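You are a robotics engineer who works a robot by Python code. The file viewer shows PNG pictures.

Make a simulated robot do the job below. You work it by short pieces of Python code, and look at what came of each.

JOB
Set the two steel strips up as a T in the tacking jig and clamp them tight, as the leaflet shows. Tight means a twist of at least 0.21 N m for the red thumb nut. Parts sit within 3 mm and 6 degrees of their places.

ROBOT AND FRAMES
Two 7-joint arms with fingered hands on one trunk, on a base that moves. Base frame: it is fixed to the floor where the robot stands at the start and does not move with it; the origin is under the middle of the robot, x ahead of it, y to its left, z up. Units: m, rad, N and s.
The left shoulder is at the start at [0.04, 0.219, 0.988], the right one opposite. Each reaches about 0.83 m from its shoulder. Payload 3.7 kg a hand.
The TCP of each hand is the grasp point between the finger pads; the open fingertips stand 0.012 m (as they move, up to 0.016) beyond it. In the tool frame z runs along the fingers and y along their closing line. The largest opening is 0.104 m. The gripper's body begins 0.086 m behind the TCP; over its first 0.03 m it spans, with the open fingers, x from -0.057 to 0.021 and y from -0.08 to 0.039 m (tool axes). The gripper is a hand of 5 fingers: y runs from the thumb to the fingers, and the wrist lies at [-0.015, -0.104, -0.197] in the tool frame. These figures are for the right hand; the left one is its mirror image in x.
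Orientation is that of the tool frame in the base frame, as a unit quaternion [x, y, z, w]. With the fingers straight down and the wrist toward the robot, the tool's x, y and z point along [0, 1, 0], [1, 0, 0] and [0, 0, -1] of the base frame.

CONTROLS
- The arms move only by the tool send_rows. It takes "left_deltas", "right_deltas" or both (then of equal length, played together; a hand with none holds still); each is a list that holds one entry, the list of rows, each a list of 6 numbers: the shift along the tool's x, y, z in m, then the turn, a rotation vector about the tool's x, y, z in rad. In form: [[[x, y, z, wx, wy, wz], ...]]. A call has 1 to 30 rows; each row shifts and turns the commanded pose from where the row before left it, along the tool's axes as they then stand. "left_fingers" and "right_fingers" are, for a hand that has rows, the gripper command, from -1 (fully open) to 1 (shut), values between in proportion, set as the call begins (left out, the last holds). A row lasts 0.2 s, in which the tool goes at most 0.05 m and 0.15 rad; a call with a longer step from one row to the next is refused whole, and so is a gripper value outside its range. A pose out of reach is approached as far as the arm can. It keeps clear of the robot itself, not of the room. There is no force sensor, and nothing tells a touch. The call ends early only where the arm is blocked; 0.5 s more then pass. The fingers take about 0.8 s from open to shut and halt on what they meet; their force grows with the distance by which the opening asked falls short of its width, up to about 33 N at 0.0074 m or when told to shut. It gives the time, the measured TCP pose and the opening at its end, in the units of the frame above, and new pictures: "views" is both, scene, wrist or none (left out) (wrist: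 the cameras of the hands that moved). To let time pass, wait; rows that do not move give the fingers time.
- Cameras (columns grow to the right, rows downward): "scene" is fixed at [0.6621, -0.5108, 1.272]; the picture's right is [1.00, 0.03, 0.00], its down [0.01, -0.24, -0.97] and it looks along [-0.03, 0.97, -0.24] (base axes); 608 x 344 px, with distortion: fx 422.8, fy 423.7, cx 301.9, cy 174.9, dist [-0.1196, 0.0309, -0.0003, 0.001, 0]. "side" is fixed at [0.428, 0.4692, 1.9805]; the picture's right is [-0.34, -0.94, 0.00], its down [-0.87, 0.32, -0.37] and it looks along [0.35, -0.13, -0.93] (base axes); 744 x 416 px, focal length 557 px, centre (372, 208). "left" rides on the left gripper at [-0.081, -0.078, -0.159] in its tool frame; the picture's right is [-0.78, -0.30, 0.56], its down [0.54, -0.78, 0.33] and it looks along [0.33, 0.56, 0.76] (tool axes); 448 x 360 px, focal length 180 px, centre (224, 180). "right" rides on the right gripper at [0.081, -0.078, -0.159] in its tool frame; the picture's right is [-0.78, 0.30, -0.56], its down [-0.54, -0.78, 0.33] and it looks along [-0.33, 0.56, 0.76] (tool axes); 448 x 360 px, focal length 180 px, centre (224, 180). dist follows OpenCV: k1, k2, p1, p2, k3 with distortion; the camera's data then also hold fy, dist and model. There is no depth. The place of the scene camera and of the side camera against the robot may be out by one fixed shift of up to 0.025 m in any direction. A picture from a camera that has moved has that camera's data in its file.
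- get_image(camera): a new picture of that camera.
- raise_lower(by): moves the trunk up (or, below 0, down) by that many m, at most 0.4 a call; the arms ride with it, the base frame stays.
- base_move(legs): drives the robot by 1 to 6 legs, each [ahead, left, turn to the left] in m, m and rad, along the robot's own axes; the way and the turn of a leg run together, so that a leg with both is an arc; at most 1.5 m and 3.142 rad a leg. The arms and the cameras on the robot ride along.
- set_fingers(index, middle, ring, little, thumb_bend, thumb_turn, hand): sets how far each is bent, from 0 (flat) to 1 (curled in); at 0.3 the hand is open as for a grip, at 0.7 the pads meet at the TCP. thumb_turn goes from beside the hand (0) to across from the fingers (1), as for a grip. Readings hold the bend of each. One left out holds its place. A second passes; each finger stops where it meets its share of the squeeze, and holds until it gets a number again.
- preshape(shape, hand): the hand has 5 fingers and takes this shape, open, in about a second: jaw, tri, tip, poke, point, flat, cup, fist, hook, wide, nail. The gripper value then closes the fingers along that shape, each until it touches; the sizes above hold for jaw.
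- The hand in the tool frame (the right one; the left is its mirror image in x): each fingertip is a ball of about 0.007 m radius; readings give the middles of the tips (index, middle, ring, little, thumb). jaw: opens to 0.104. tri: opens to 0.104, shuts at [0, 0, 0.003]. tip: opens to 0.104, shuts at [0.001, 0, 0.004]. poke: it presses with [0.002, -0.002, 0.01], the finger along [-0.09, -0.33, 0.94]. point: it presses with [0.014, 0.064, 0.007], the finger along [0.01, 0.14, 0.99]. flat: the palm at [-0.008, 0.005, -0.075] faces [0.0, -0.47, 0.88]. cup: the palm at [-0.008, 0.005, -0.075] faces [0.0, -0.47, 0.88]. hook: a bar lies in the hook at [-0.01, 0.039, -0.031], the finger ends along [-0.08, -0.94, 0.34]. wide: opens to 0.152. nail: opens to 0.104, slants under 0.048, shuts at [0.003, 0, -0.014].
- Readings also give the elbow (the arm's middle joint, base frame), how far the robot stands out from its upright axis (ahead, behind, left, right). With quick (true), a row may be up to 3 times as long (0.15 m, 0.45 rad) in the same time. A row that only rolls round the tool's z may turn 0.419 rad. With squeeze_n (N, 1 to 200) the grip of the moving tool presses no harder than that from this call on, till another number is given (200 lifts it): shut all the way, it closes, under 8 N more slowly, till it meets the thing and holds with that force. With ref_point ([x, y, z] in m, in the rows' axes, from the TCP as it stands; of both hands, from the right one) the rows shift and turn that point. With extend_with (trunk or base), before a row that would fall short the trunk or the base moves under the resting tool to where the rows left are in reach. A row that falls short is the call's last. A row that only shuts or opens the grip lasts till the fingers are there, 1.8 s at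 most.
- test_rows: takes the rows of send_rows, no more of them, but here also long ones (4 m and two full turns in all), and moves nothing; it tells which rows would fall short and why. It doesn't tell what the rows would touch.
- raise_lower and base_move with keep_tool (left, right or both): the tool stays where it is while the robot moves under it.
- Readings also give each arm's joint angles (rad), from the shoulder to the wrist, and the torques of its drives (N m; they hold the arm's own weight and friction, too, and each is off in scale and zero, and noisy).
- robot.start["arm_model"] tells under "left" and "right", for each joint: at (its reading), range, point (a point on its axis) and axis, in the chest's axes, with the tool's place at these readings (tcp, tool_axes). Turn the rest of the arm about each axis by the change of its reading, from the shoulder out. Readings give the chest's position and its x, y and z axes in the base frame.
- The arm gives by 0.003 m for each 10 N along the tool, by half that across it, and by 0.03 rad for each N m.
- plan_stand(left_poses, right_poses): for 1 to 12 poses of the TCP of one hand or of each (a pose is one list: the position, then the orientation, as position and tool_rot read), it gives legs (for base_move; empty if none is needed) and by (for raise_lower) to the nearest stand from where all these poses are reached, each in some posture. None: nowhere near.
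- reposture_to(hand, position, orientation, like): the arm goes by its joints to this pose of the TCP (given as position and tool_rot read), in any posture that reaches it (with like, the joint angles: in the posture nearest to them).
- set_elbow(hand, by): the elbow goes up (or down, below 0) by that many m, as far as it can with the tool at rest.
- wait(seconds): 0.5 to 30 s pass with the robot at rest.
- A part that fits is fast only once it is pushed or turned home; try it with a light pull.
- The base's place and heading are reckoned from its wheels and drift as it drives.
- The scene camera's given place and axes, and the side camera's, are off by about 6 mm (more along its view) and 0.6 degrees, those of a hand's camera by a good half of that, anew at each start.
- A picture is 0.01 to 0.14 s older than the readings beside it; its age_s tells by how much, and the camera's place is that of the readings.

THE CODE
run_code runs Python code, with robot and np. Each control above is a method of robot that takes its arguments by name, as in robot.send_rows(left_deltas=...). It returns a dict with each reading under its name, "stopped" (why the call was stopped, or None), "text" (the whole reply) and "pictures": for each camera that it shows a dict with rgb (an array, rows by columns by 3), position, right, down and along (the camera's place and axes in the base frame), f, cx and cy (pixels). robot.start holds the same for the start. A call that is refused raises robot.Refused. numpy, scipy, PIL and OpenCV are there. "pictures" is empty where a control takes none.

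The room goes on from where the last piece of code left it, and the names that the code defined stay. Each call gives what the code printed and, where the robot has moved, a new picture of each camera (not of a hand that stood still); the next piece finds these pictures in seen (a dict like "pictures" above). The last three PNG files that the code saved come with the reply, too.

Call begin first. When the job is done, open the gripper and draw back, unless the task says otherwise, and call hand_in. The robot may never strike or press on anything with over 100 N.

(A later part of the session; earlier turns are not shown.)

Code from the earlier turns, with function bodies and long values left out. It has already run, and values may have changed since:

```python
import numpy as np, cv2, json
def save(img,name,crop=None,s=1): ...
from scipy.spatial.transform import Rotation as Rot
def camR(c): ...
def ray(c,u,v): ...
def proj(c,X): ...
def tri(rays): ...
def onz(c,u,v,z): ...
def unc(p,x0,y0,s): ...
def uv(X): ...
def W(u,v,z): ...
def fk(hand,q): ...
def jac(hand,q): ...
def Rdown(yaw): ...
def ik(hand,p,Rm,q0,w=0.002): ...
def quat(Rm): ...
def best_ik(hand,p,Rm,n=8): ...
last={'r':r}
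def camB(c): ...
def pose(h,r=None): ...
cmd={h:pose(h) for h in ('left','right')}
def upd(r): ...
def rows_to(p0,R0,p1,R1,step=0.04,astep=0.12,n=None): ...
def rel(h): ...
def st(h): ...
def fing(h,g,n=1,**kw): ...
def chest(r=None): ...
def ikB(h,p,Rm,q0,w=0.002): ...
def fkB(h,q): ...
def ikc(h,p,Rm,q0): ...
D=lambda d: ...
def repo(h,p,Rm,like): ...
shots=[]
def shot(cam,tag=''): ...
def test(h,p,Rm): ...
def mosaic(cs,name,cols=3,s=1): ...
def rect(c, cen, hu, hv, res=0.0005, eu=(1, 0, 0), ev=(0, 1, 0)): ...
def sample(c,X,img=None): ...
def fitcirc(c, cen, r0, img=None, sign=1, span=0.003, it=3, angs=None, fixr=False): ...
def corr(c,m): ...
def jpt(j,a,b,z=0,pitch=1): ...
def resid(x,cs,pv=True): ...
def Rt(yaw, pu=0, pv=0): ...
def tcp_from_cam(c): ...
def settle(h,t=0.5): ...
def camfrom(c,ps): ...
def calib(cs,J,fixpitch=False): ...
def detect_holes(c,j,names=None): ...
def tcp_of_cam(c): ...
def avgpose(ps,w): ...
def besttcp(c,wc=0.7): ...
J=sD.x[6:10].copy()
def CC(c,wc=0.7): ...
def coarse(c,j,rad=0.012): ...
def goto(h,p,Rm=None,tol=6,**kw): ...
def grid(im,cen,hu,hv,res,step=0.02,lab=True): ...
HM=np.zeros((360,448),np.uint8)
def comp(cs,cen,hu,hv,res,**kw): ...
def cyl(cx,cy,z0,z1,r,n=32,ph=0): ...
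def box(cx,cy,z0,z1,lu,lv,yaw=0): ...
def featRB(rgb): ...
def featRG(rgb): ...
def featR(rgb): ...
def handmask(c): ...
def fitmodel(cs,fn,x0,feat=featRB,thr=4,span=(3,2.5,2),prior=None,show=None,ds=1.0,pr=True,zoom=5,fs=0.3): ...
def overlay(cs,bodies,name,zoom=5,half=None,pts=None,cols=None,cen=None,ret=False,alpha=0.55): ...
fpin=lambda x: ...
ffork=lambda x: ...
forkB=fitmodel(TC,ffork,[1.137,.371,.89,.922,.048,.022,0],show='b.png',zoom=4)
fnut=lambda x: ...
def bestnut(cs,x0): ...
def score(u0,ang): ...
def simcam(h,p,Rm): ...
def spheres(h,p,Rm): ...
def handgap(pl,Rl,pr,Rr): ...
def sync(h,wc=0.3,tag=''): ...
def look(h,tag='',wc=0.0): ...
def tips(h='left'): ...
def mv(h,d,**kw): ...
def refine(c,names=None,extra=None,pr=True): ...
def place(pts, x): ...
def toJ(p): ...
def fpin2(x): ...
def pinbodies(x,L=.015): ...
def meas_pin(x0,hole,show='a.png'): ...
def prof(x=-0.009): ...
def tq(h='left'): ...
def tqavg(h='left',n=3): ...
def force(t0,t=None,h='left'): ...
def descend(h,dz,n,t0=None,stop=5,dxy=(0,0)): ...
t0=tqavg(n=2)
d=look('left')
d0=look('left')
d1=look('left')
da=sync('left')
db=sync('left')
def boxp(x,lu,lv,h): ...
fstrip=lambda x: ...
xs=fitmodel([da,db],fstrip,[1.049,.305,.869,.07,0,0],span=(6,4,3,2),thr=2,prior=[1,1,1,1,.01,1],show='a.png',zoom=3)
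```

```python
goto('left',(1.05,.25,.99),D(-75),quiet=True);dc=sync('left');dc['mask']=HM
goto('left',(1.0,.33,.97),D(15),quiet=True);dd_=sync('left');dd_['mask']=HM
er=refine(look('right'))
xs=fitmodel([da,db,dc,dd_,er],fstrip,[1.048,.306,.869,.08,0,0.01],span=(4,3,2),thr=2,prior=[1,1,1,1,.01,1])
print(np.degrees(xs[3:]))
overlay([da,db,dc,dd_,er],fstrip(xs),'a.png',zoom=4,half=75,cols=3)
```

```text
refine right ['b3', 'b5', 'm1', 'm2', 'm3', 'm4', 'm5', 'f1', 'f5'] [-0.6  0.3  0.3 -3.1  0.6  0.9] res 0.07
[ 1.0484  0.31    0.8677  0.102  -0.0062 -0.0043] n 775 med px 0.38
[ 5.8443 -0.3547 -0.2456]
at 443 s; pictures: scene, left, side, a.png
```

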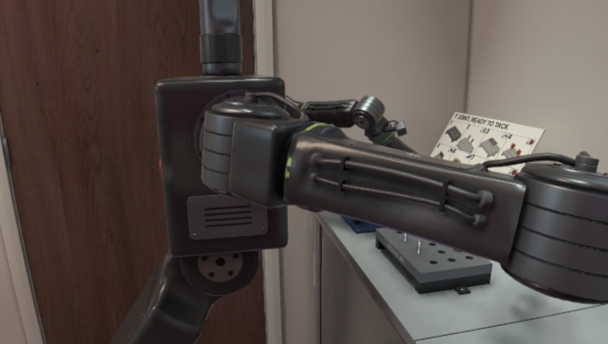

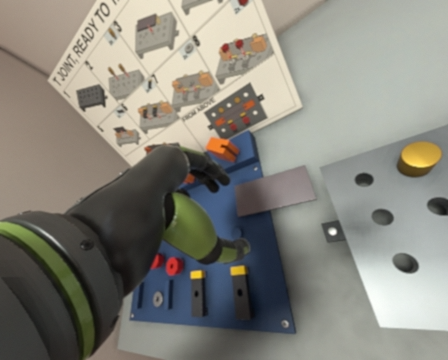

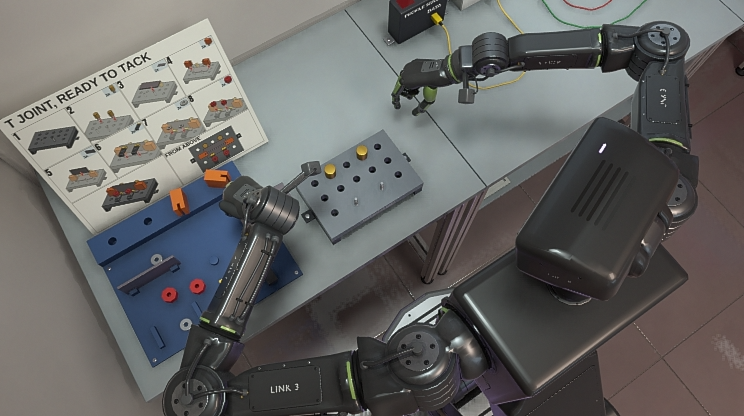

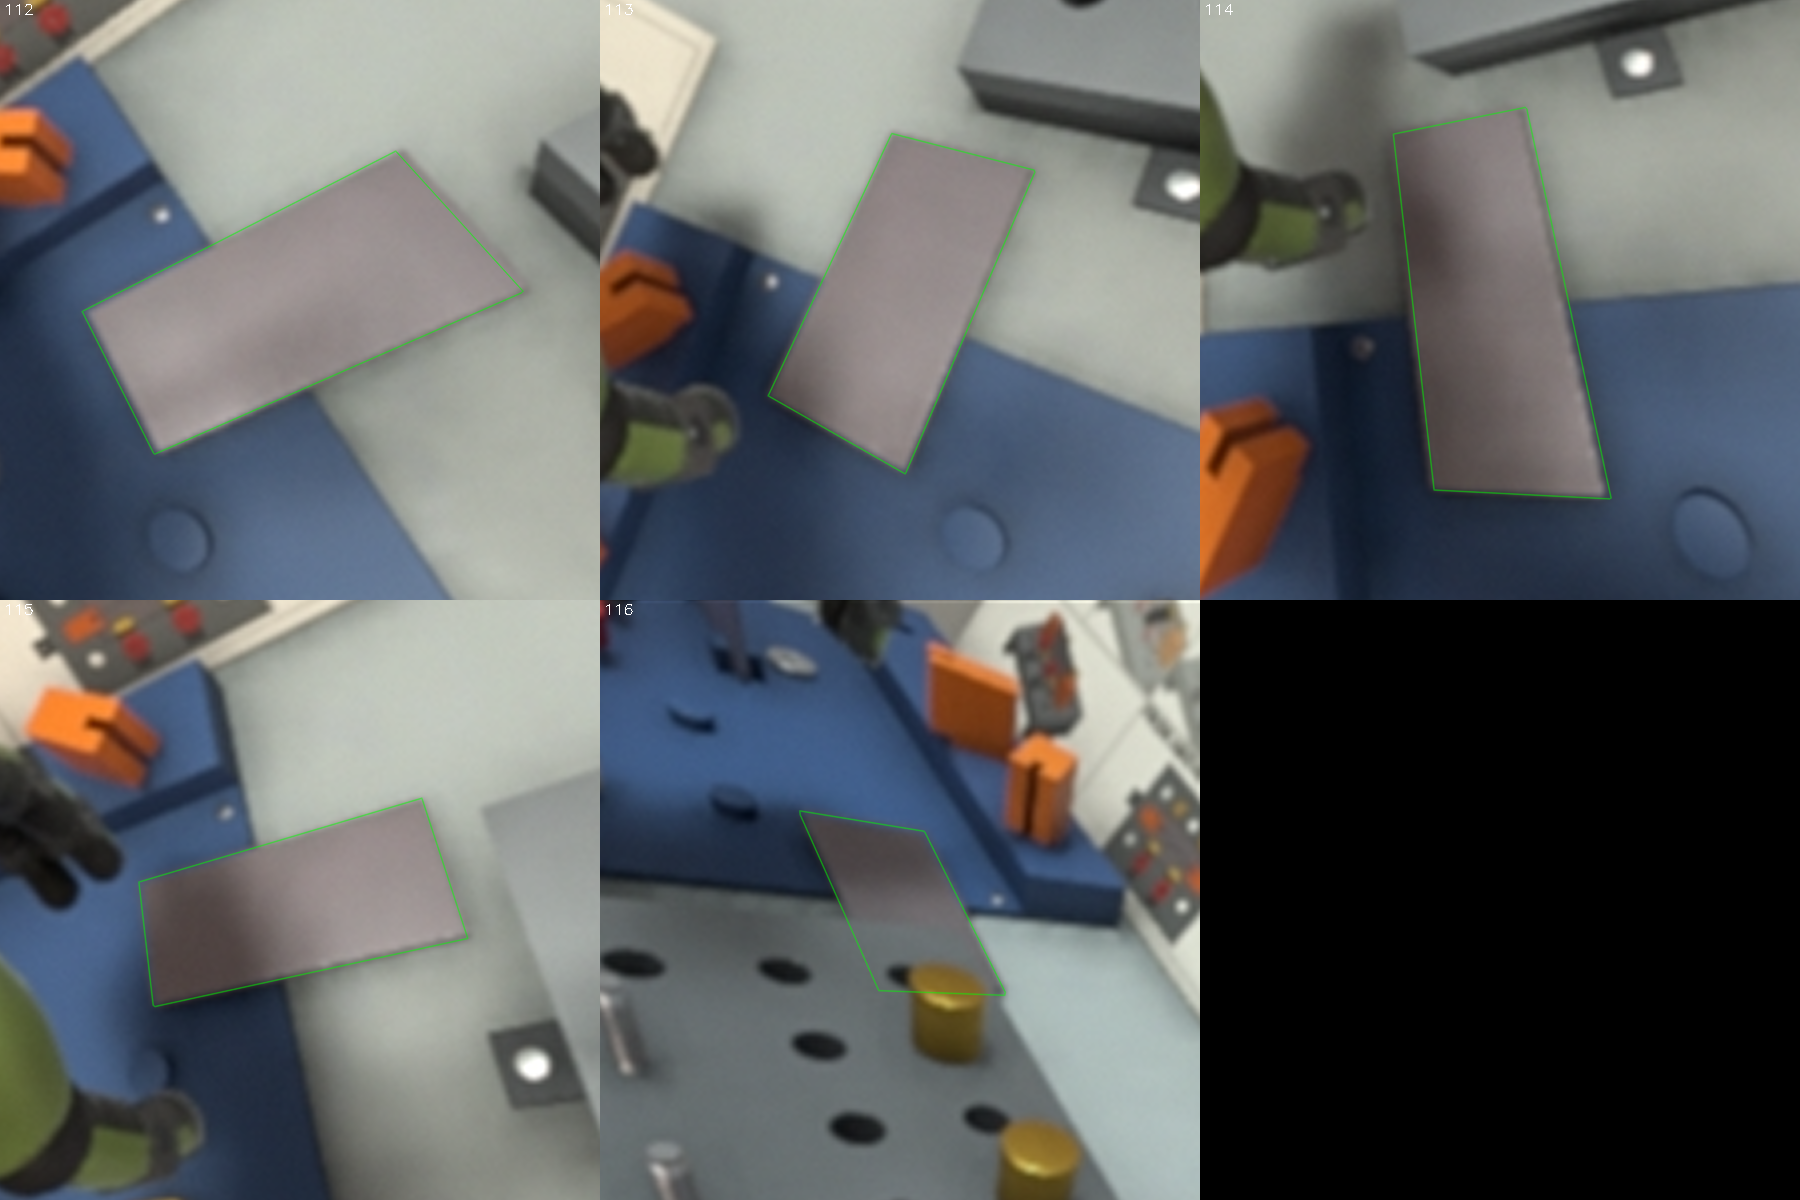

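```python
goto('left',(1.045,.30,.95),D(0),quiet=True,left_fingers=-0.25)
goto('left',(1.0484,.302,.90),D(0),step=.015,quiet=True);sync('left')
goto('left',(1.0484,.302,.883),D(0),step=.005);sync('left')
mv('left',np.r_[np.array([1.0484,.302])-cmd['left'][0][:2],-.003],step=.002,quiet=True)
t0=tqavg(n=2)
descend('left',.0015,9,t0,stop=3);tips()
d0=look('left')
fing('left',1,squeeze_n=14);settle('left');st('left');tips();print(force(t0))
d1=look('left');overlay([d0,d1],fstrip(xs),'a.png',zoom=4,half=75)
```

```text
left p [1.0481 0.3014 0.8833] err mm [-0.3 -0.6  0.3] deg [ 0.11  0.23 -0.3 ] w 0.0629 elb [0.73 0.52 1.11] q [ 1.08  1.02 -1.3   1.88  0.76 -1.09  0.97]
  cmd z 0.8787 meas z 0.8786 err [-0.2  0.1 -0.1] F [-0.9  0.4  1.2]
  cmd z 0.8772 meas z 0.8777 err [-0.7  0.8  0.5] F [-1.2  0.5  1.7]
  cmd z 0.8757 meas z 0.8767 err [-0.5  0.4  1. ] F [-1.1  0.4  1.5]
  cmd z 0.8742 meas z 0.8755 err [-0.3  0.6  1.3] F [-0.9  0.2  1.1]
  cmd z 0.8727 meas z 0.8728 err [-0.9  0.3  0.1] F [-1.1  0.4  1.7]
  cmd z 0.8712 meas z 0.8719 err [-0.2  0.9  0.7] F [ 0.2 -0.1  2.2]
  cmd z 0.8697 meas z 0.8714 err [-0.5  0.9  1.7] F [-0.3 -0.3  3.8]
 tips i,m,t [[-9.3, 39.4, 3.9], [9.2, 39.5, 3.0], [-0.3, -39.4, 3.5]] w 0.0635 bend [0.45, 0.45, 0.95, 0.96, 0.46, 1.0]
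left p [1.0479 0.3027 0.8715] err mm [-0.5  0.7  1.8] deg [-0.14 -0.28  0.27] w 0.0504 elb [0.73 0.52 1.1 ] q [ 1.05  1.01 -1.3   1.87  0.73 -1.07  0.99]
 tips i,m,t [[-9.2, 32.0, 4.4], [9.2, 32.1, 3.3], [0.0, -34.1, 2.7]] w 0.0504 bend [0.51, 0.51, 0.97, 0.99, 0.5, 1.0]
[ 1.1954 -1.0299  3.8452]
at 454 s; pictures: scene, left, side, a.png
```

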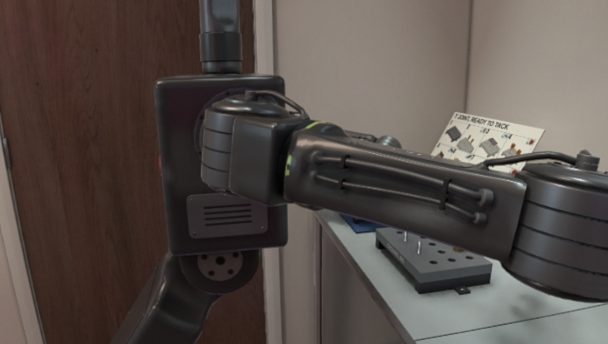

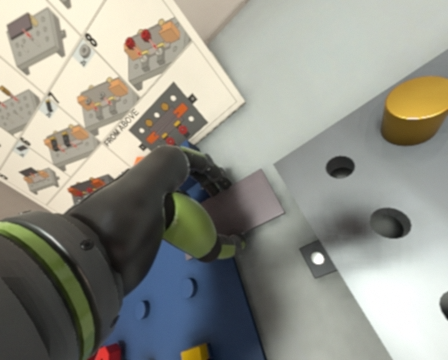

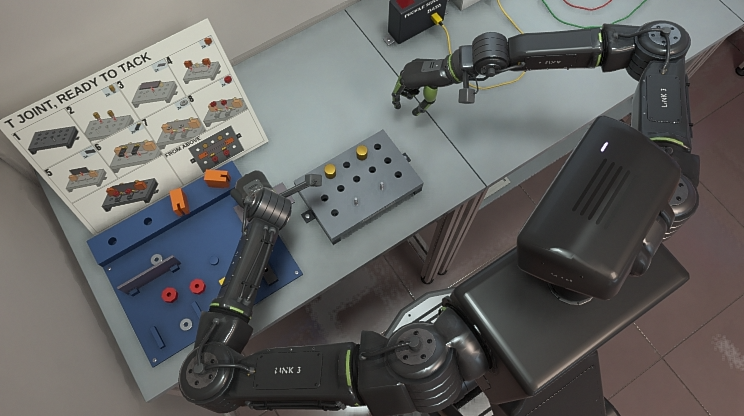

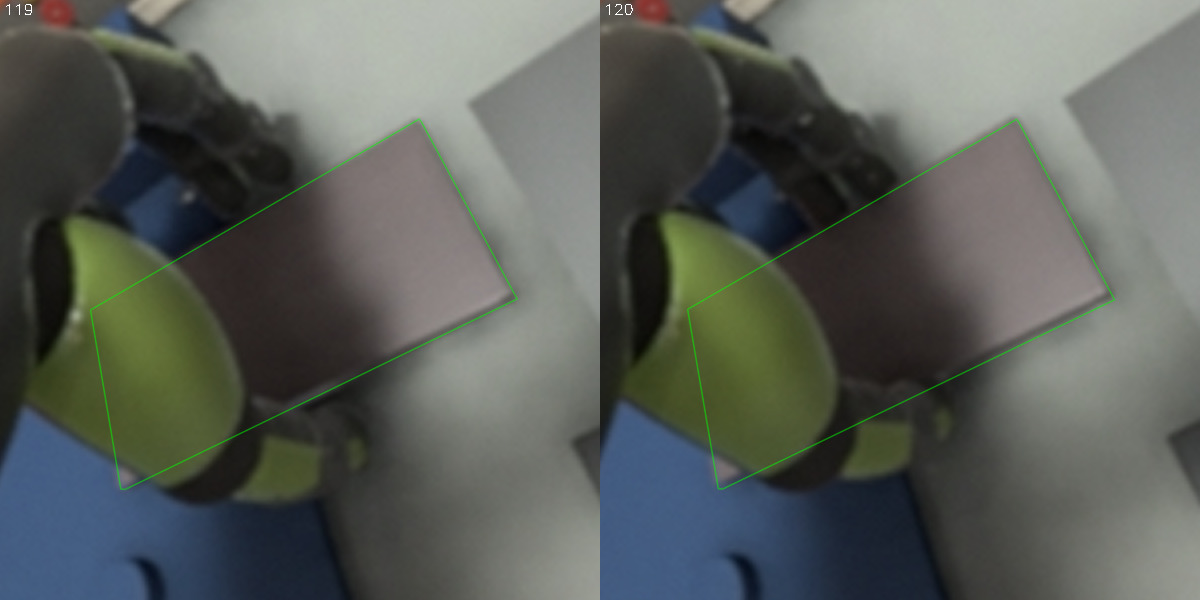

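```python
ds=[]
for i in range(3):
    mv('left',(0,0,.004),step=.002,quiet=True);settle('left',1.0);st('left');tips();print(force(t0));ds.append(look('left'))
    if last['r']['left_grip_width']<0.046: break
overlay(ds,fstrip(xs),'a.png',zoom=3,half=75)
er=refine(look('right'));overlay([er],fstrip(xs),'b.png',zoom=6,half=50)
```

```text
left p [1.0483 0.3036 0.8724] err mm [-0.1  1.6 -1.3] deg [-0.28 -0.1   0.27] w 0.0491 elb [0.73 0.52 1.11] q [ 1.05  1.02 -1.3   1.87  0.74 -1.07  0.98]
 tips i,m,t [[-8.8, 30.8, 3.0], [7.8, 32.2, 3.7], [0.0, -34.1, 2.7]] w 0.0491 bend [0.51, 0.51, 1.0, 1.0, 0.52, 1.0]
[-0.2685 -1.7205 -2.0201]
left p [1.0488 0.3034 0.8774] err mm [ 0.4  1.4 -0.3] deg [-0.28 -0.1   0.43] w 0.0491 elb [0.73 0.52 1.1 ] q [ 1.06  1.02 -1.29  1.87  0.75 -1.08  0.98]
 tips i,m,t [[-8.8, 30.8, 3.0], [7.8, 32.2, 3.7], [0.0, -34.1, 2.7]] w 0.0491 bend [0.51, 0.51, 1.0, 1.0, 0.52, 1.0]
[-0.3283  0.1199 -1.8242]
left p [1.0474 0.303  0.8818] err mm [-1.   1.   0.1] deg [-0.28 -0.1   0.43] w 0.0491 elb [0.73 0.52 1.11] q [ 1.07  1.02 -1.29  1.88  0.76 -1.09  0.98]
 tips i,m,t [[-8.8, 30.8, 3.0], [7.8, 32.2, 3.7], [0.0, -34.1, 2.7]] w 0.0491 bend [0.51, 0.51, 1.0, 1.0, 0.52, 1.0]
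[ 0.5998  0.1164 -2.967 ]
 refine right ['b3', 'b5', 'm1', 'm2', 'm3', 'm4', 'm5', 'f1', 'f5'] [-0.7  0.2  0.5 -3.5  0.2  0.6] res 0.07
at 460 s; pictures: scene, left, side, a.png, b.png
```

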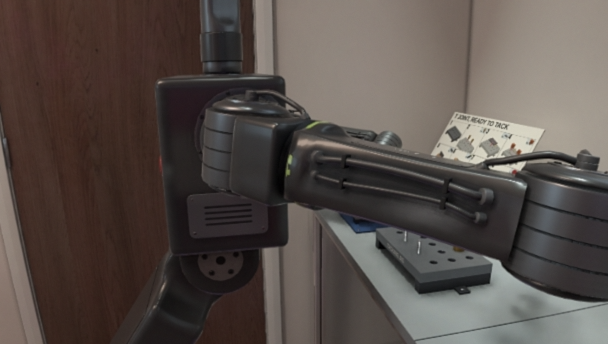

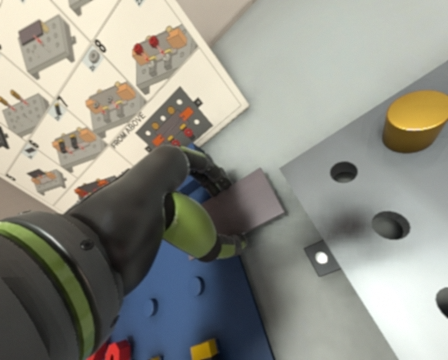

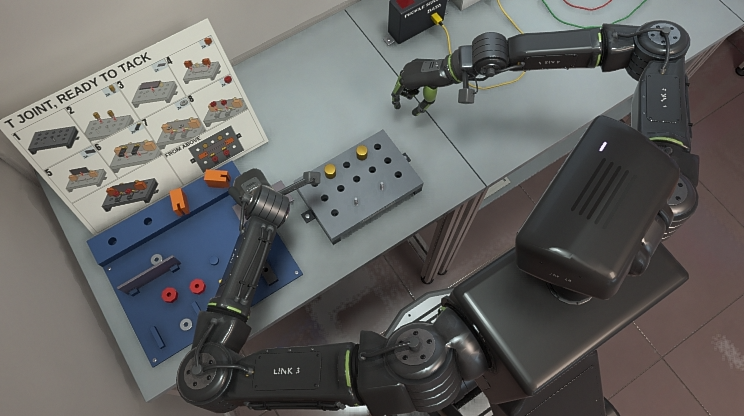

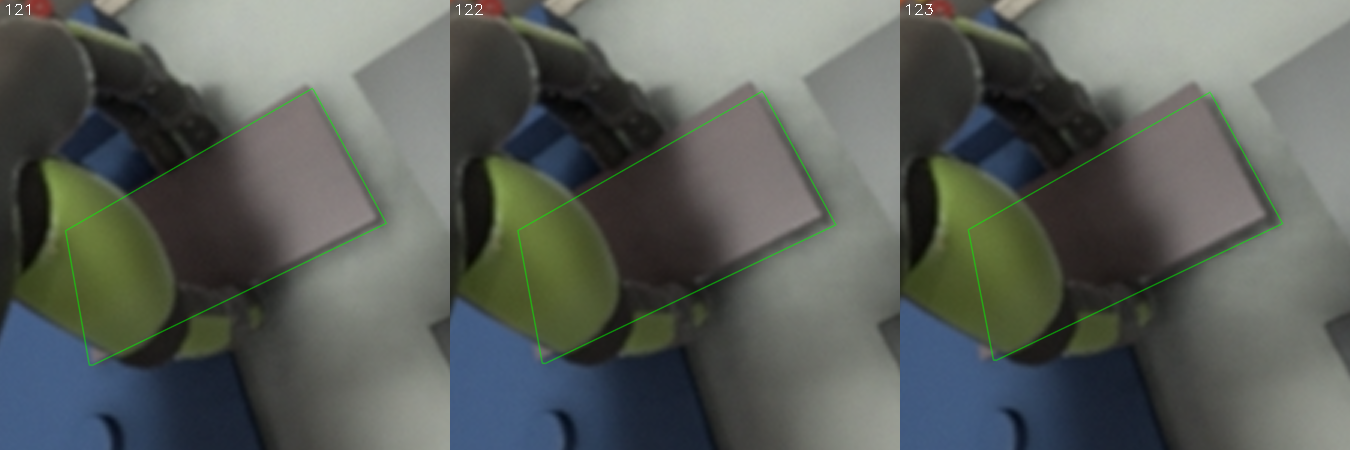

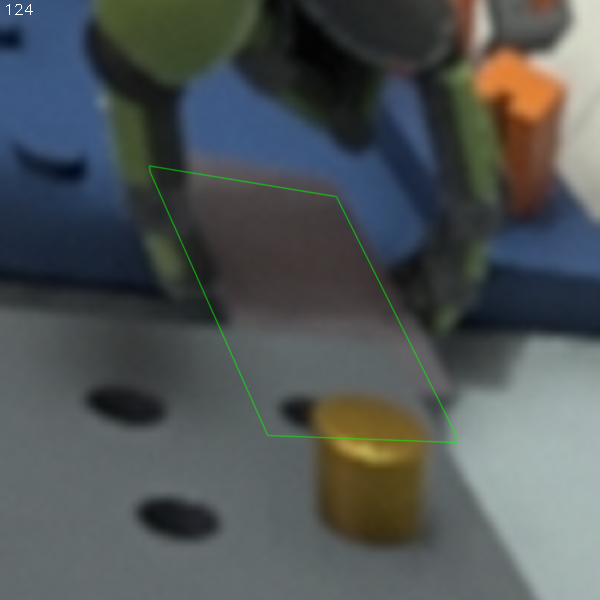

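```python
d0=look('left');settle('left',5.0);tips();d1=look('left')
a=d0['rgb'].astype(float);b=d1['rgb'].astype(float)
mv('left',(0,0,.008),step=.002,quiet=True);settle('left',1.0);tips();print(force(t0))
d2=look('left');er=refine(look('right'))
HG=np.zeros((360,448),np.uint8);cv2.fillPoly(HG,[np.array([(0,215),(60,205),(120,165),(160,140),(200,145),(236,180),(225,200),(200,205),(222,232),(250,236),(250,258),(205,268),(165,245),(125,305),(115,360),(0,360)])],1)
for d in (d0,d1,d2): d['mask']=HG
for d in (d0,d1,d2):
    p,Rm=d['best'];x=fitmodel([d],fstrip,np.r_[p+[-.001,.007,-.004],0.02,0,0],span=(4,3,2),thr=2,prior=[1,1,.0005,1,.01,1],pr=False);print(np.round((x[:3]-p)*1000,1),np.degrees(x[3:]))
overlay([d2,er],fstrip(x),'a.png',zoom=5,half=70)
```

```text
tips i,m,t [[-8.8, 30.8, 3.0], [9.2, 32.1, 3.2], [1.5, -33.7, 3.0]] w 0.0489 bend [0.52, 0.51, 1.0, 1.0, 0.51, 1.0]
 tips i,m,t [[-8.8, 30.8, 3.0], [8.8, 30.9, 4.1], [0.4, -33.3, 3.0]] w 0.0489 bend [0.51, 0.52, 1.0, 1.0, 0.52, 1.0]
[ 0.0078 -0.0267 -2.4892]
 refine right ['b3', 'b5', 'm1', 'm2', 'm3', 'm4', 'm5', 'f1', 'f5'] [-0.7  0.2  0.4 -3.7  0.3  0.6] res 0.07
[ 0.2  7.1 -4. ] [ 2.6816 -0.1706 -0.6034]
[-0.8  8.  -4. ] [ 3.443  -0.3494 -1.3838]
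[-0.5  7.2 -4.3] [ 4.5612 -0.0635 -0.0033]
at 468 s; pictures: scene, left, side, a.png
```

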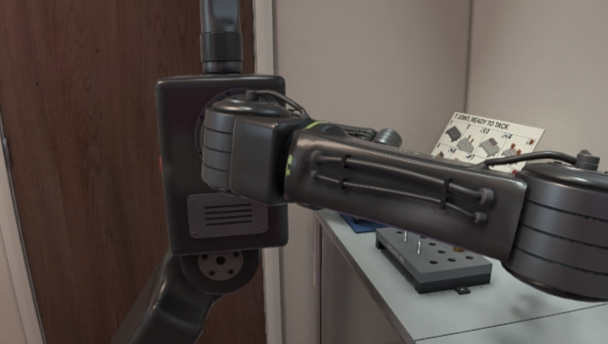

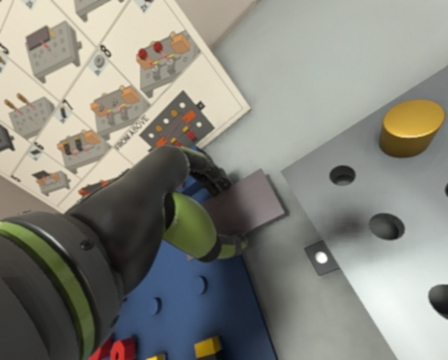

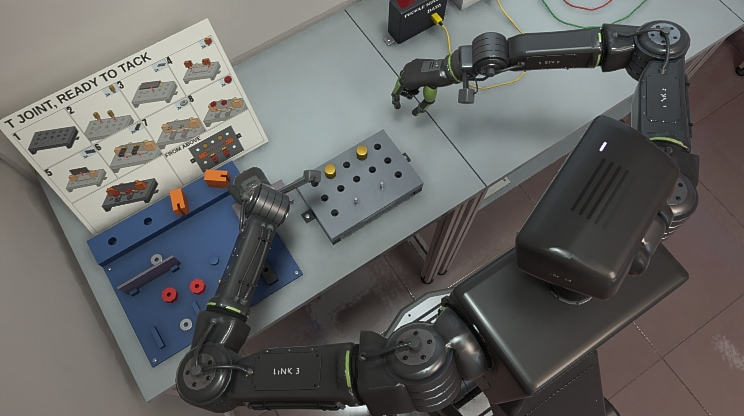

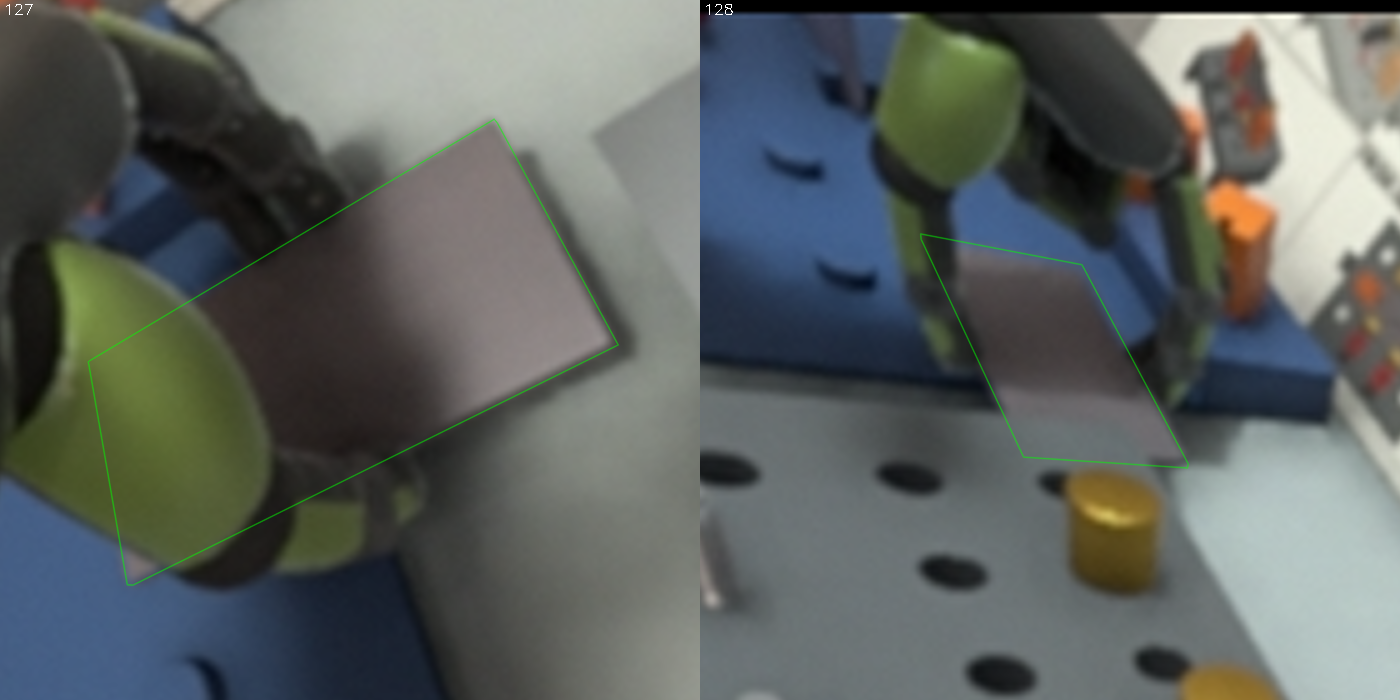

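```python
Rj=D(0.4)
mv('left',(0,.002,.062),step=.006,quiet=True);tips()
goto('left',jpt(J,-.004,-.007,.050),Rj,step=.012,quiet=True);tips()
goto('left',jpt(J,-.004,-.007,.032),Rj,step=.005)
def meas_strip(x0,show='a.png',prior=None):
    settle('left');dl=refine(look('left'),pr=True);dr=refine(look('right'),pr=True);dl['mask']=HG
    x=fitmodel([dl,dr],fstrip,x0,span=(4,3,2),thr=1.5,prior=prior or [1,1,.003,.05,.02,1],pr=False)
    print('strip top centre',np.round(toJ(x[:3])*1000,1),'deg',np.round(np.degrees(x[3:]-[0,0,J[3]]),2),'tcp',np.round(toJ(dl['best'][0])*1000,1))
    overlay([dl,dr],fstrip(x),show,zoom=5,half=70);return x
p=pose('left')[0]
xs=meas_strip(np.r_[p+[-.0005,.007,-.004],.045,0,.0]);tips()
```

```text
tips i,m,t [[-8.8, 30.8, 3.0], [8.8, 30.9, 4.1], [0.4, -33.3, 3.0]] w 0.0489 bend [0.51, 0.52, 1.0, 1.0, 0.52, 1.0]
 tips i,m,t [[-8.8, 30.8, 3.0], [8.8, 30.9, 4.1], [1.5, -33.8, 2.9]] w 0.0489 bend [0.51, 0.52, 1.0, 1.0, 0.51, 1.0]
left p [0.9736 0.1109 0.9373] err mm [0.3 1.5 0.8] deg [-0.34 -0.12  0.28] w 0.0489 elb [0.83 0.41 1.09] q [ 1.2   0.57 -1.36  2.14  0.66 -1.67  1.43]
 refine left ['b5', 'm5', 'f1', 'f5'] [ 0.3 -1.1 -0.1  0.6  0.4 -0.1] res 0.07
 refine right ['b5', 'm5', 'f5'] [ 0.2 -0.1  0.1 -0.6  0.6  0.9] res 0.02
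strip top centre [-3.1  0.7 29.6] deg [ 2.49  0.69 -0.1 ] tcp [-3.  -5.2 33. ]
 tips i,m,t [[-8.8, 30.8, 3.0], [8.8, 30.9, 4.1], [1.5, -33.8, 2.9]] w 0.0489 bend [0.51, 0.52, 1.0, 1.0, 0.51, 1.0]
at 477 s; pictures: scene, left, side, a.png
```

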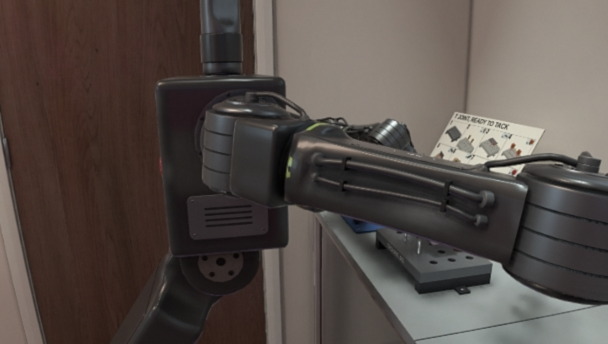

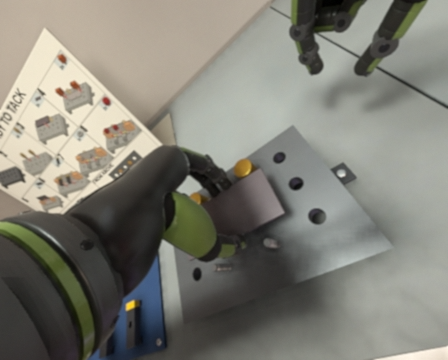

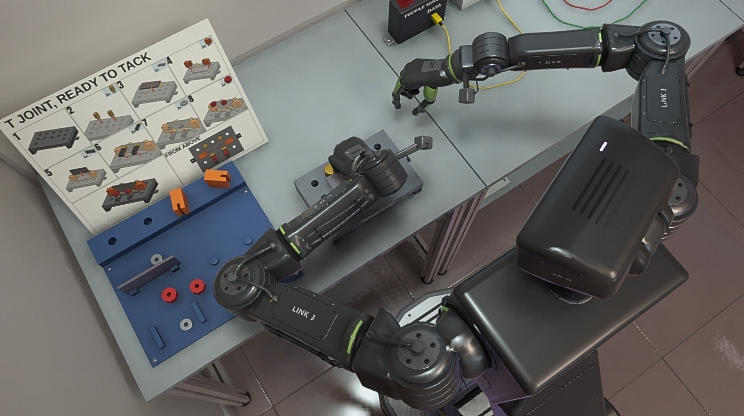

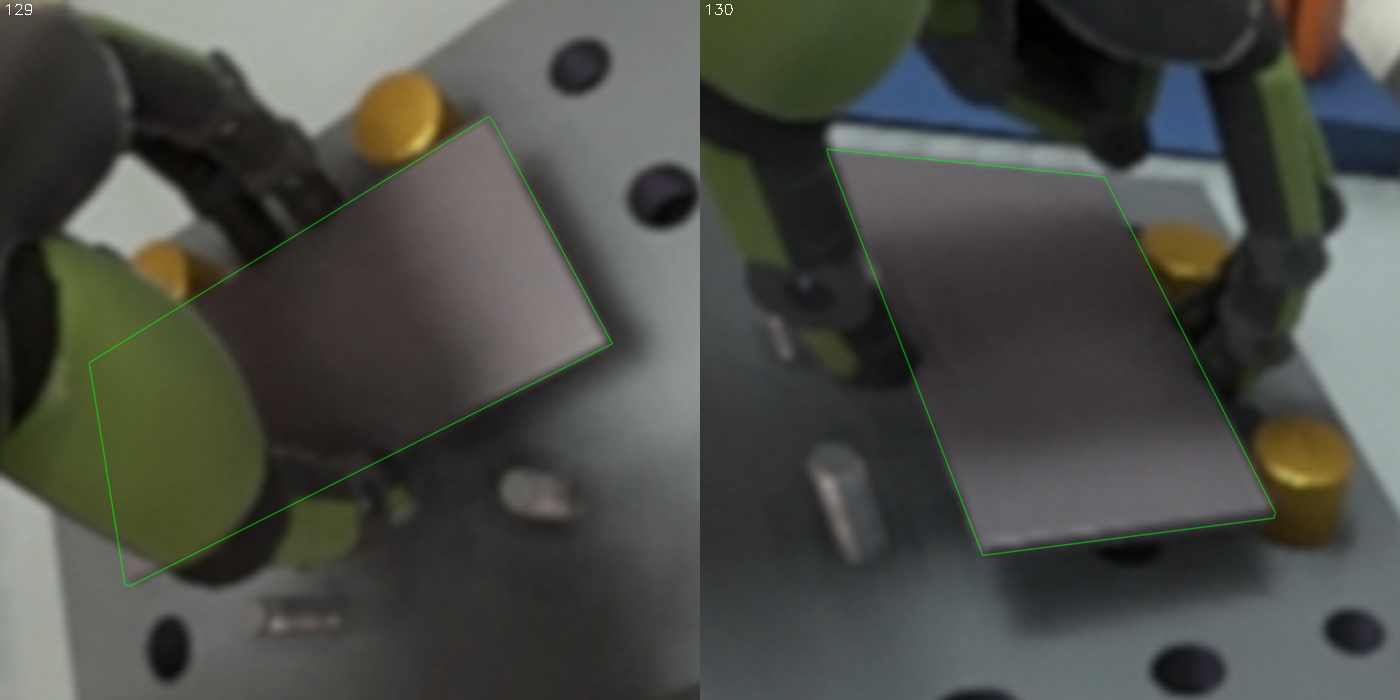

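```python
def rot_about(h,pt,rv,dp=(0,0,0),**kw):
    p,Rm=cmd[h];Rr=Rot.from_rotvec(rv).as_matrix();pt=np.array(pt)
    return goto(h,pt+Rr@(p-pt)+np.array(dp),Rr@Rm,**kw)
rot_about('left',xs[:3],[-.04,0,0.001],(0.0,-.0005,-.017),step=.003)
xs[:3]+=[0,-.0005,-.017];xs[3]-=.04
xs=meas_strip(xs);tips()
```

```text
left p [0.9744 0.1105 0.9212] err mm [1.2 1.5 1.4] deg [-0.36 -0.34  0.16] w 0.0489 elb [0.82 0.42 1.09] q [ 1.17  0.6  -1.38  2.14  0.62 -1.6   1.45]
 refine left ['b5', 'm5', 'f1', 'f5'] [ 0.  -0.4 -0.6 -0.3 -0.   0.4] res 0.09
 refine right ['b5', 'm5', 'f5'] [ 0.2 -0.1  0.1 -0.5  0.6  1. ] res 0.03
strip top centre [-3.2  0.1 13.9] deg [-0.07  0.48 -0.45] tcp [-2.2 -6.2 16.8]
 tips i,m,t [[-8.8, 30.8, 3.0], [8.8, 30.9, 4.1], [1.5, -33.8, 2.9]] w 0.0489 bend [0.51, 0.52, 1.0, 1.0, 0.51, 1.0]
at 479 s; pictures: scene, left, side, a.png
```

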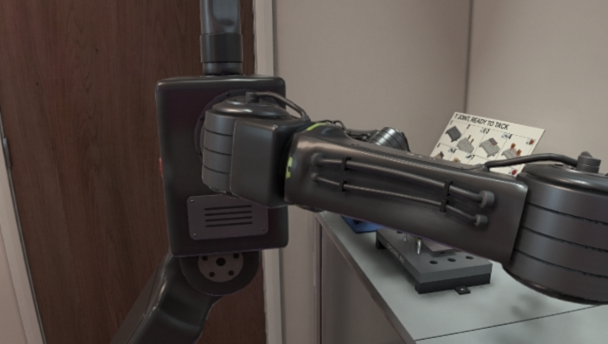

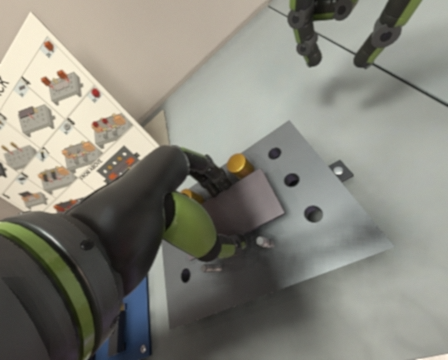

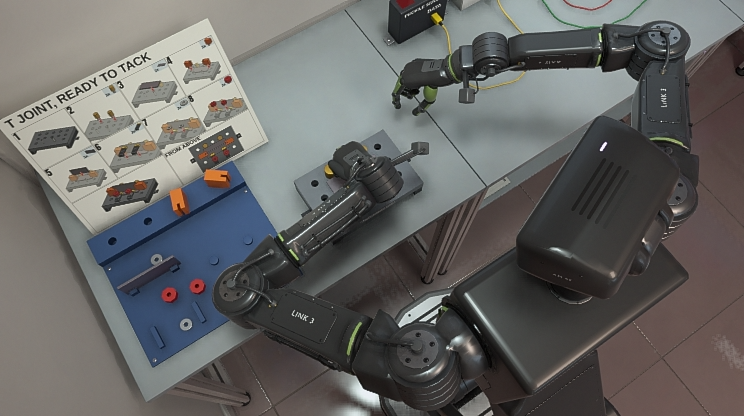

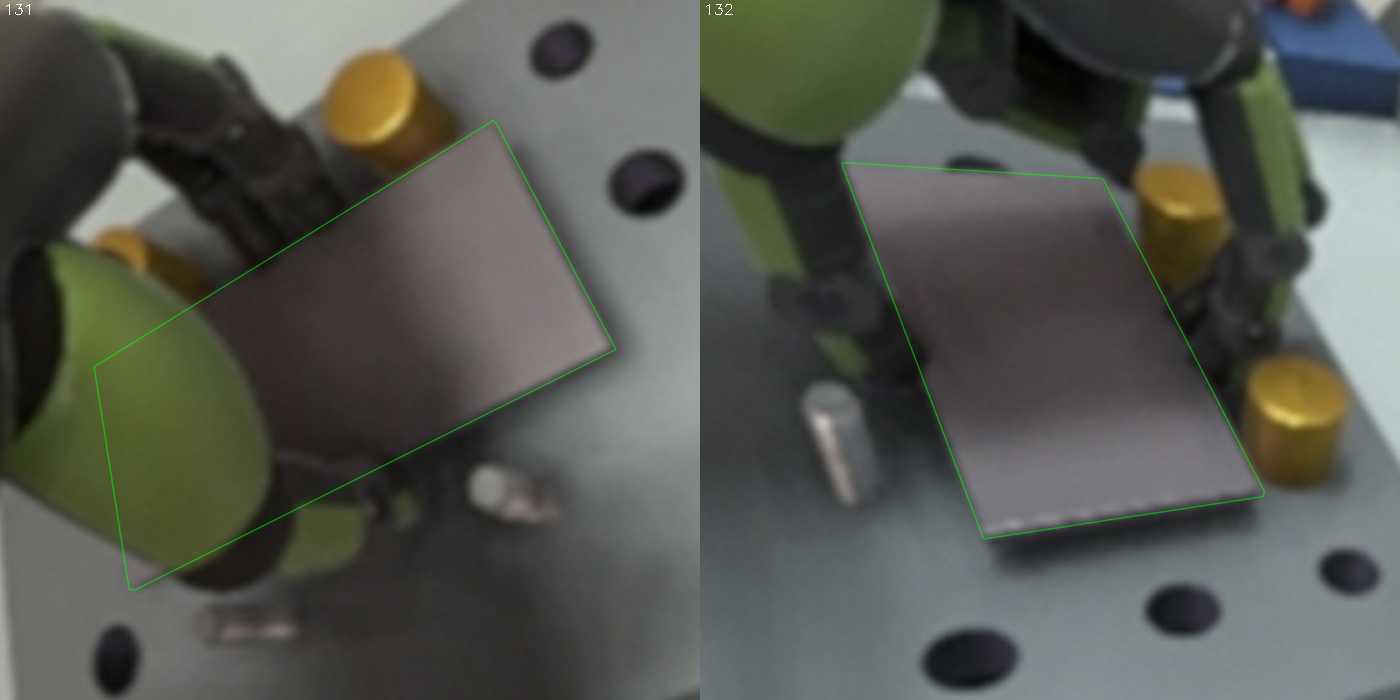

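```python
mv('left',(.0028,0,-.002),step=.002)
t0=tqavg(n=2)
descend('left',.0015,6,t0,stop=3)
xs[:3]=jpt(J,-.0005,0,.007)
xs=meas_strip(xs);tips()
```

```text
left p [0.9772 0.1103 0.9197] err mm [1.2 1.3 1.9] deg [-0.36 -0.34  0.16] w 0.0489 elb [0.82 0.42 1.09] q [ 1.17  0.6  -1.38  2.13  0.61 -1.59  1.45]
  cmd z 0.9163 meas z 0.9186 err [ 1.  -0.1  2.3] F [-0.9  0.2  0.8]
  cmd z 0.9148 meas z 0.9169 err [1.5 0.9 2.1] F [-0.8  0.4  3.2]
 refine left ['b5', 'm5', 'f1', 'f5'] [ 0.3 -0.6  0.5 -0.2  0.4 -0.6] res 0.08
 refine right ['b5', 'm1', 'm5', 'f5'] [ 0.3 -0.1 -0.  -0.8  1.   1.3] res 0.02
strip top centre [1.1 0.7 5.6] deg [ 1.83 -0.25 -0.3 ] tcp [ 0.4 -6.4 12.8]
 tips i,m,t [[-8.8, 30.8, 3.0], [8.8, 30.9, 4.1], [1.5, -33.8, 2.9]] w 0.0489 bend [0.51, 0.52, 1.0, 1.0, 0.51, 1.0]
at 482 s; pictures: scene, left, side, a.png
```

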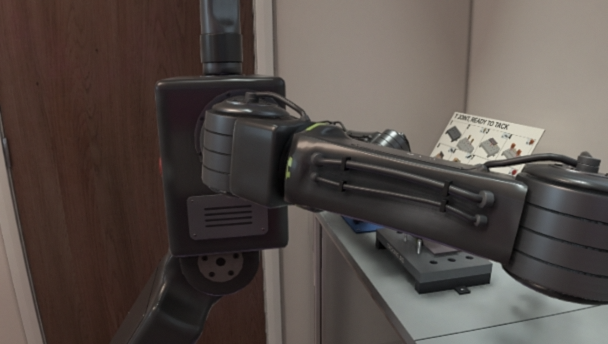

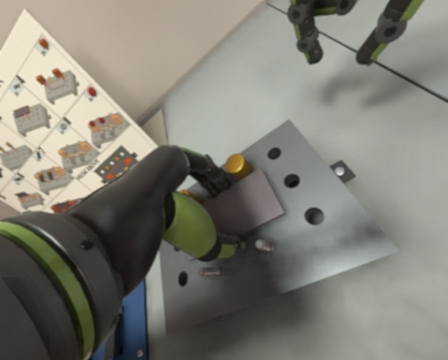

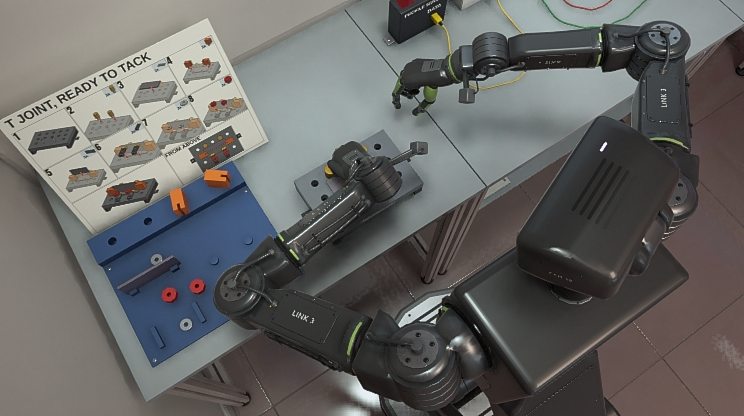

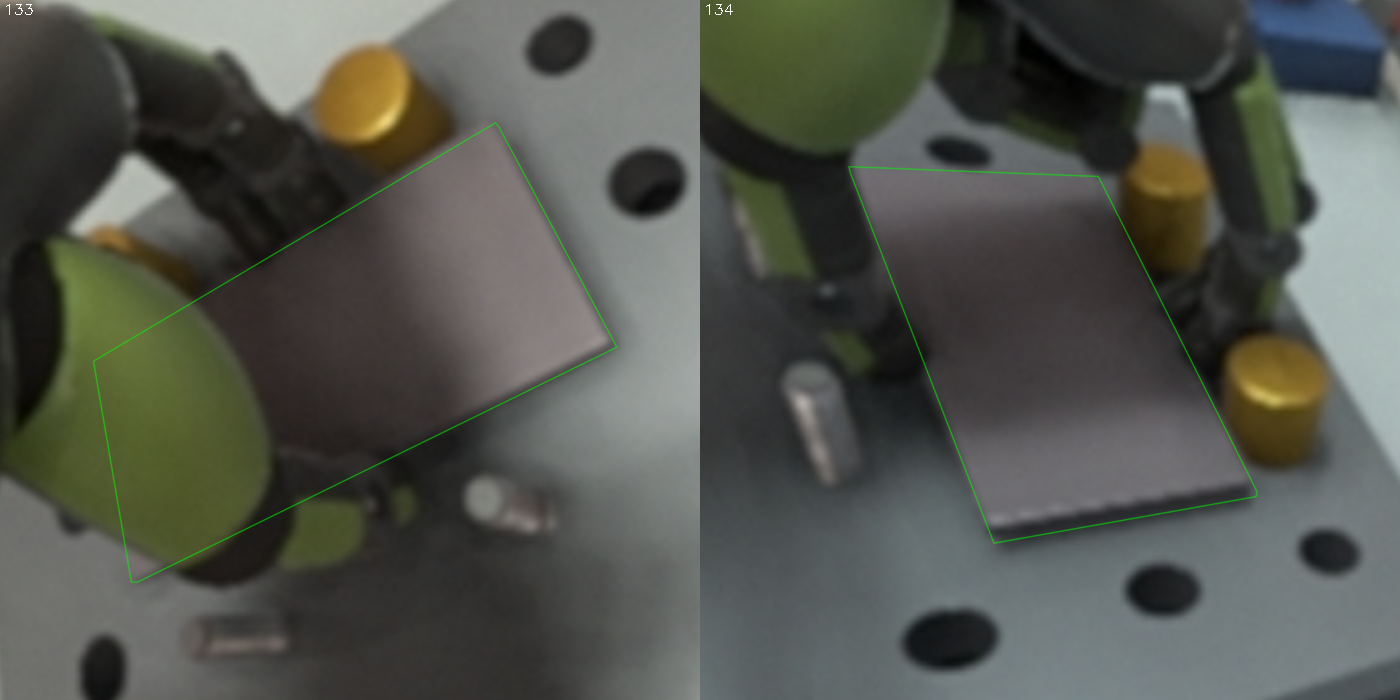

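```python
fing('left',-0.1,n=3);fing('left',-0.25,n=2)
mv('left',(0,0,.04),step=.008,quiet=True)
goto('left',jpt(J,.03,.09,.085),D(-20),quiet=True)
fstrip=lambda x:[boxp(x,.056,.120,.004)]
da=refine(sync('left'));da['mask']=HM
goto('left',jpt(J,.06,.02,.085),D(-65),quiet=True)
db=refine(sync('left'));db['mask']=HM
dr=refine(look('right'))
def fflatJ(x): return [box(*jpt(J,x[0],x[1])[:2],J[2]+x[5],J[2]+x[6],x[3],x[4],J[3]+x[2])]
xf=fitmodel([da,db,dr],fflatJ,[0,0,0,.056,.12,.001,.0045],thr=1.5,span=(4,3,2),prior=[1,1,1,1,1,.001,.001])
overlay([da,db,dr],fflatJ(xf),'a.png',zoom=4,half=70)
```

```text
refine left ['b1', 'b3', 'b5', 'm1', 'm5', 'f1', 'f5'] [ 0.5 -0.1  0.2  1.1  1.3 -0.5] res 0.06
 refine left ['b1', 'b3', 'b5', 'm1', 'm5', 'f1', 'f5'] [-0.5  0.  -0.5 -0.4 -0.8 -0.3] res 0.04
 refine right ['b3', 'b5', 'm1', 'm5', 'f1', 'f5'] [ 0.3 -0.4 -0.2 -1.6  0.4  1.3] res 0.09
[ 0.0002 -0.0005 -0.004   0.0554  0.12    0.0008  0.0047] n 692 med px 0.18
at 491 s; pictures: scene, left, side, a.png
```

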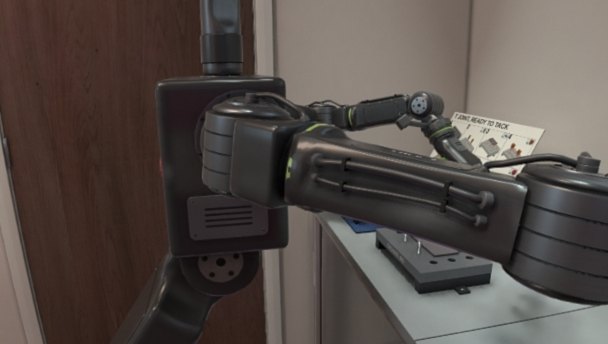

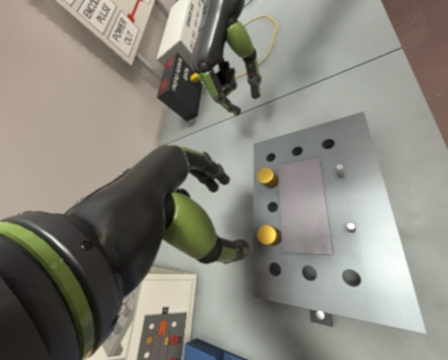

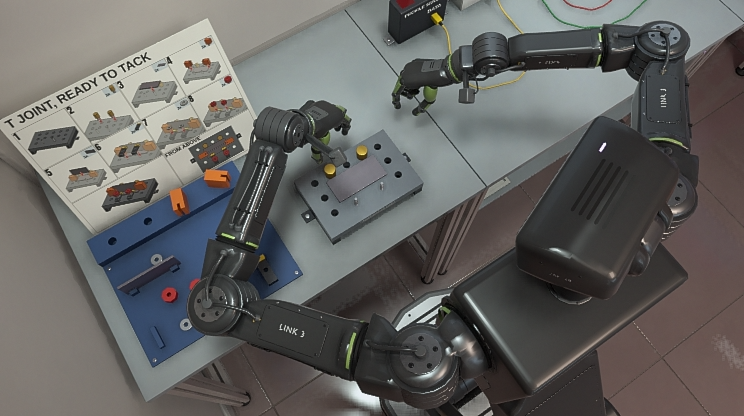

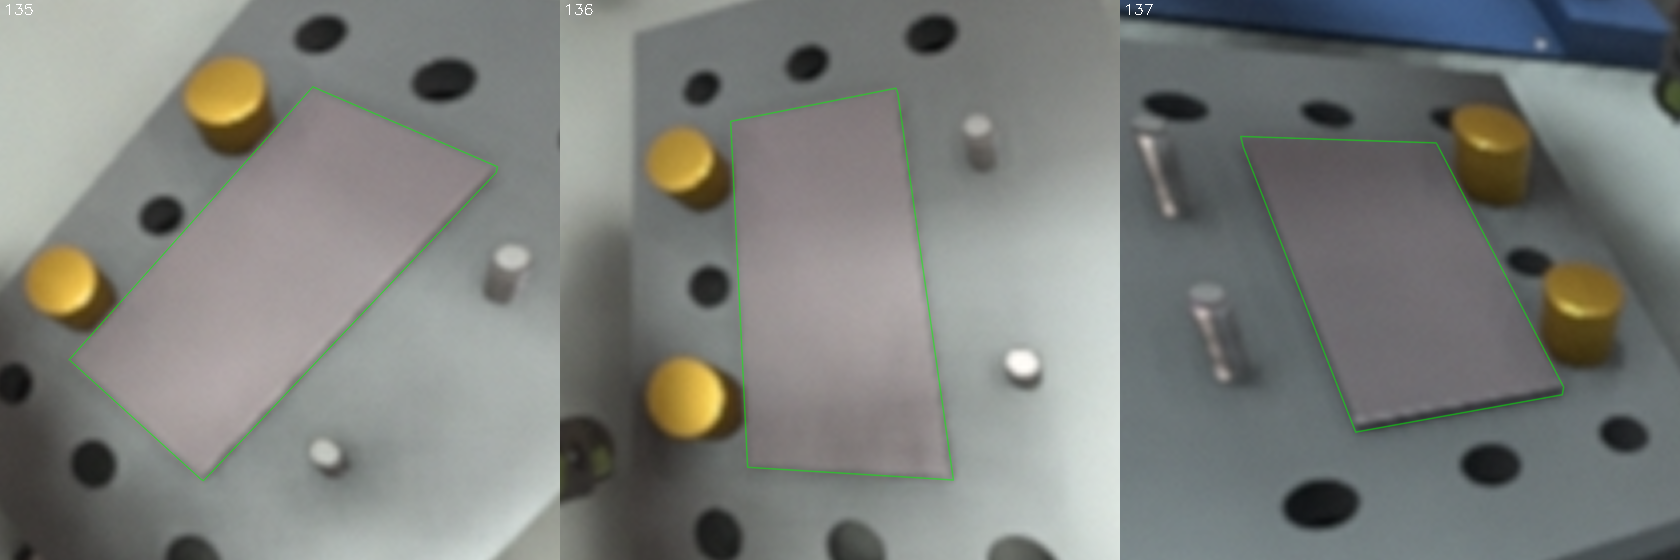

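```python
JC=[refine(CC(c),pr=False) for c in shots[5:27]]+[da,db,dr]
STUD={}
for nm,sv in (('L',.032),('R',-.032)):
    X=jpt(J,-.049,sv,.028)
    for it in range(2):
        rs=[];rr=[]
        for c in JC:
            q=proj(c,X)[0];m=handmask(c)
            if not(8<q[0]<440 and 8<q[1]<352) or m[int(q[1]),int(q[0])]: continue
            if sample(c,X[None])[0]<sample(c,X[None]+np.array([[.008,0,0],[-.008,0,0],[0,.008,0],[0,-.008,0]])).mean()+15: continue
            f=fitcirc(c,X,.004,sign=-1,span=.002)
            if f and f[2]<.3: rs.append((c['position'],(f[0]-c['position'])/np.linalg.norm(f[0]-c['position'])));rr.append(f[1])
        X,e=tri(rs)
    print(nm,np.round(toJ(X)*1000,2),len(rs),np.round(e*1000,1),np.round(np.median(rr)*1000,2));STUD[nm]=X
overlay([JC[i] for i in (0,2,8,11,12,13,17,18,24,22)],[cyl(*STUD['R'][:2],J[2],STUD['R'][2],.004)],'a.png',zoom=7,half=22)
FC=[]
for p,y in [((1.10,.52,1.0),0),((1.09,.42,1.0),-45),((1.05,.42,.99),20),((1.12,.40,1.0),-70)]:
    if y==0: goto('left',(1.05,.3,1.02),D(-30),quiet=True)
    goto('left',p,D(y),quiet=True);d=sync('left');d['mask']=HM;FC.append(d)
def ffork2(x): # peg centre x,y, yaw of the nose, z0,z1, back, front, width
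    return [place(box((x[6]-x[5])/2,0,x[3],x[4],x[5]+x[6],x[7]),np.r_[x[0],x[1],0,0,0,x[2]])]
pri=[.002,.002,1,.001,.001,.002,.002,.001]
fA=fitmodel(FC,ffork2,[1.140,.4525,np.pi-.1,.891,.927,.013,.032,.0235],span=(6,4,3,2),prior=pri)
fB=fitmodel(FC,ffork2,[1.1408,.3725,np.pi+1.1,.891,.927,.013,.032,.0235],span=(6,4,3,2),prior=pri)
print(np.degrees([fA[2],fB[2]]))
mosaic(overlay(FC,ffork2(fA),'',ret=True,zoom=4)+overlay(FC,ffork2(fB),'',ret=True,zoom=4),'b.png',4)
```

```text
L [-48.02  31.97  28.03] 21 [0.2 0.1 0.2 0.2 0.1 0.2 0.1 0.2 0.2 0.1 0.1 0.2 0.1 0.3 0.  0.3 0.1 0.1 0.2 0.3 0.6] 2.92
R [-48.01 -32.02  28.01] 23 [0.1 0.2 0.  0.2 0.2 0.2 0.2 0.2 0.1 0.  0.1 0.1 0.1 0.2 0.2 0.1 0.1 0.2 0.2 0.1 0.1 0.  0.1] 2.92
[1.1403 0.454  2.8736 0.8878 0.9264 0.0127 0.0316 0.0236] n 256 med px 0.22
[1.1409 0.3724 4.0671 0.8902 0.9273 0.0132 0.0323 0.0238] n 418 med px 0.22
[164.6442 233.0281]
at 504 s; pictures: scene, left, side, a.png, b.png
```

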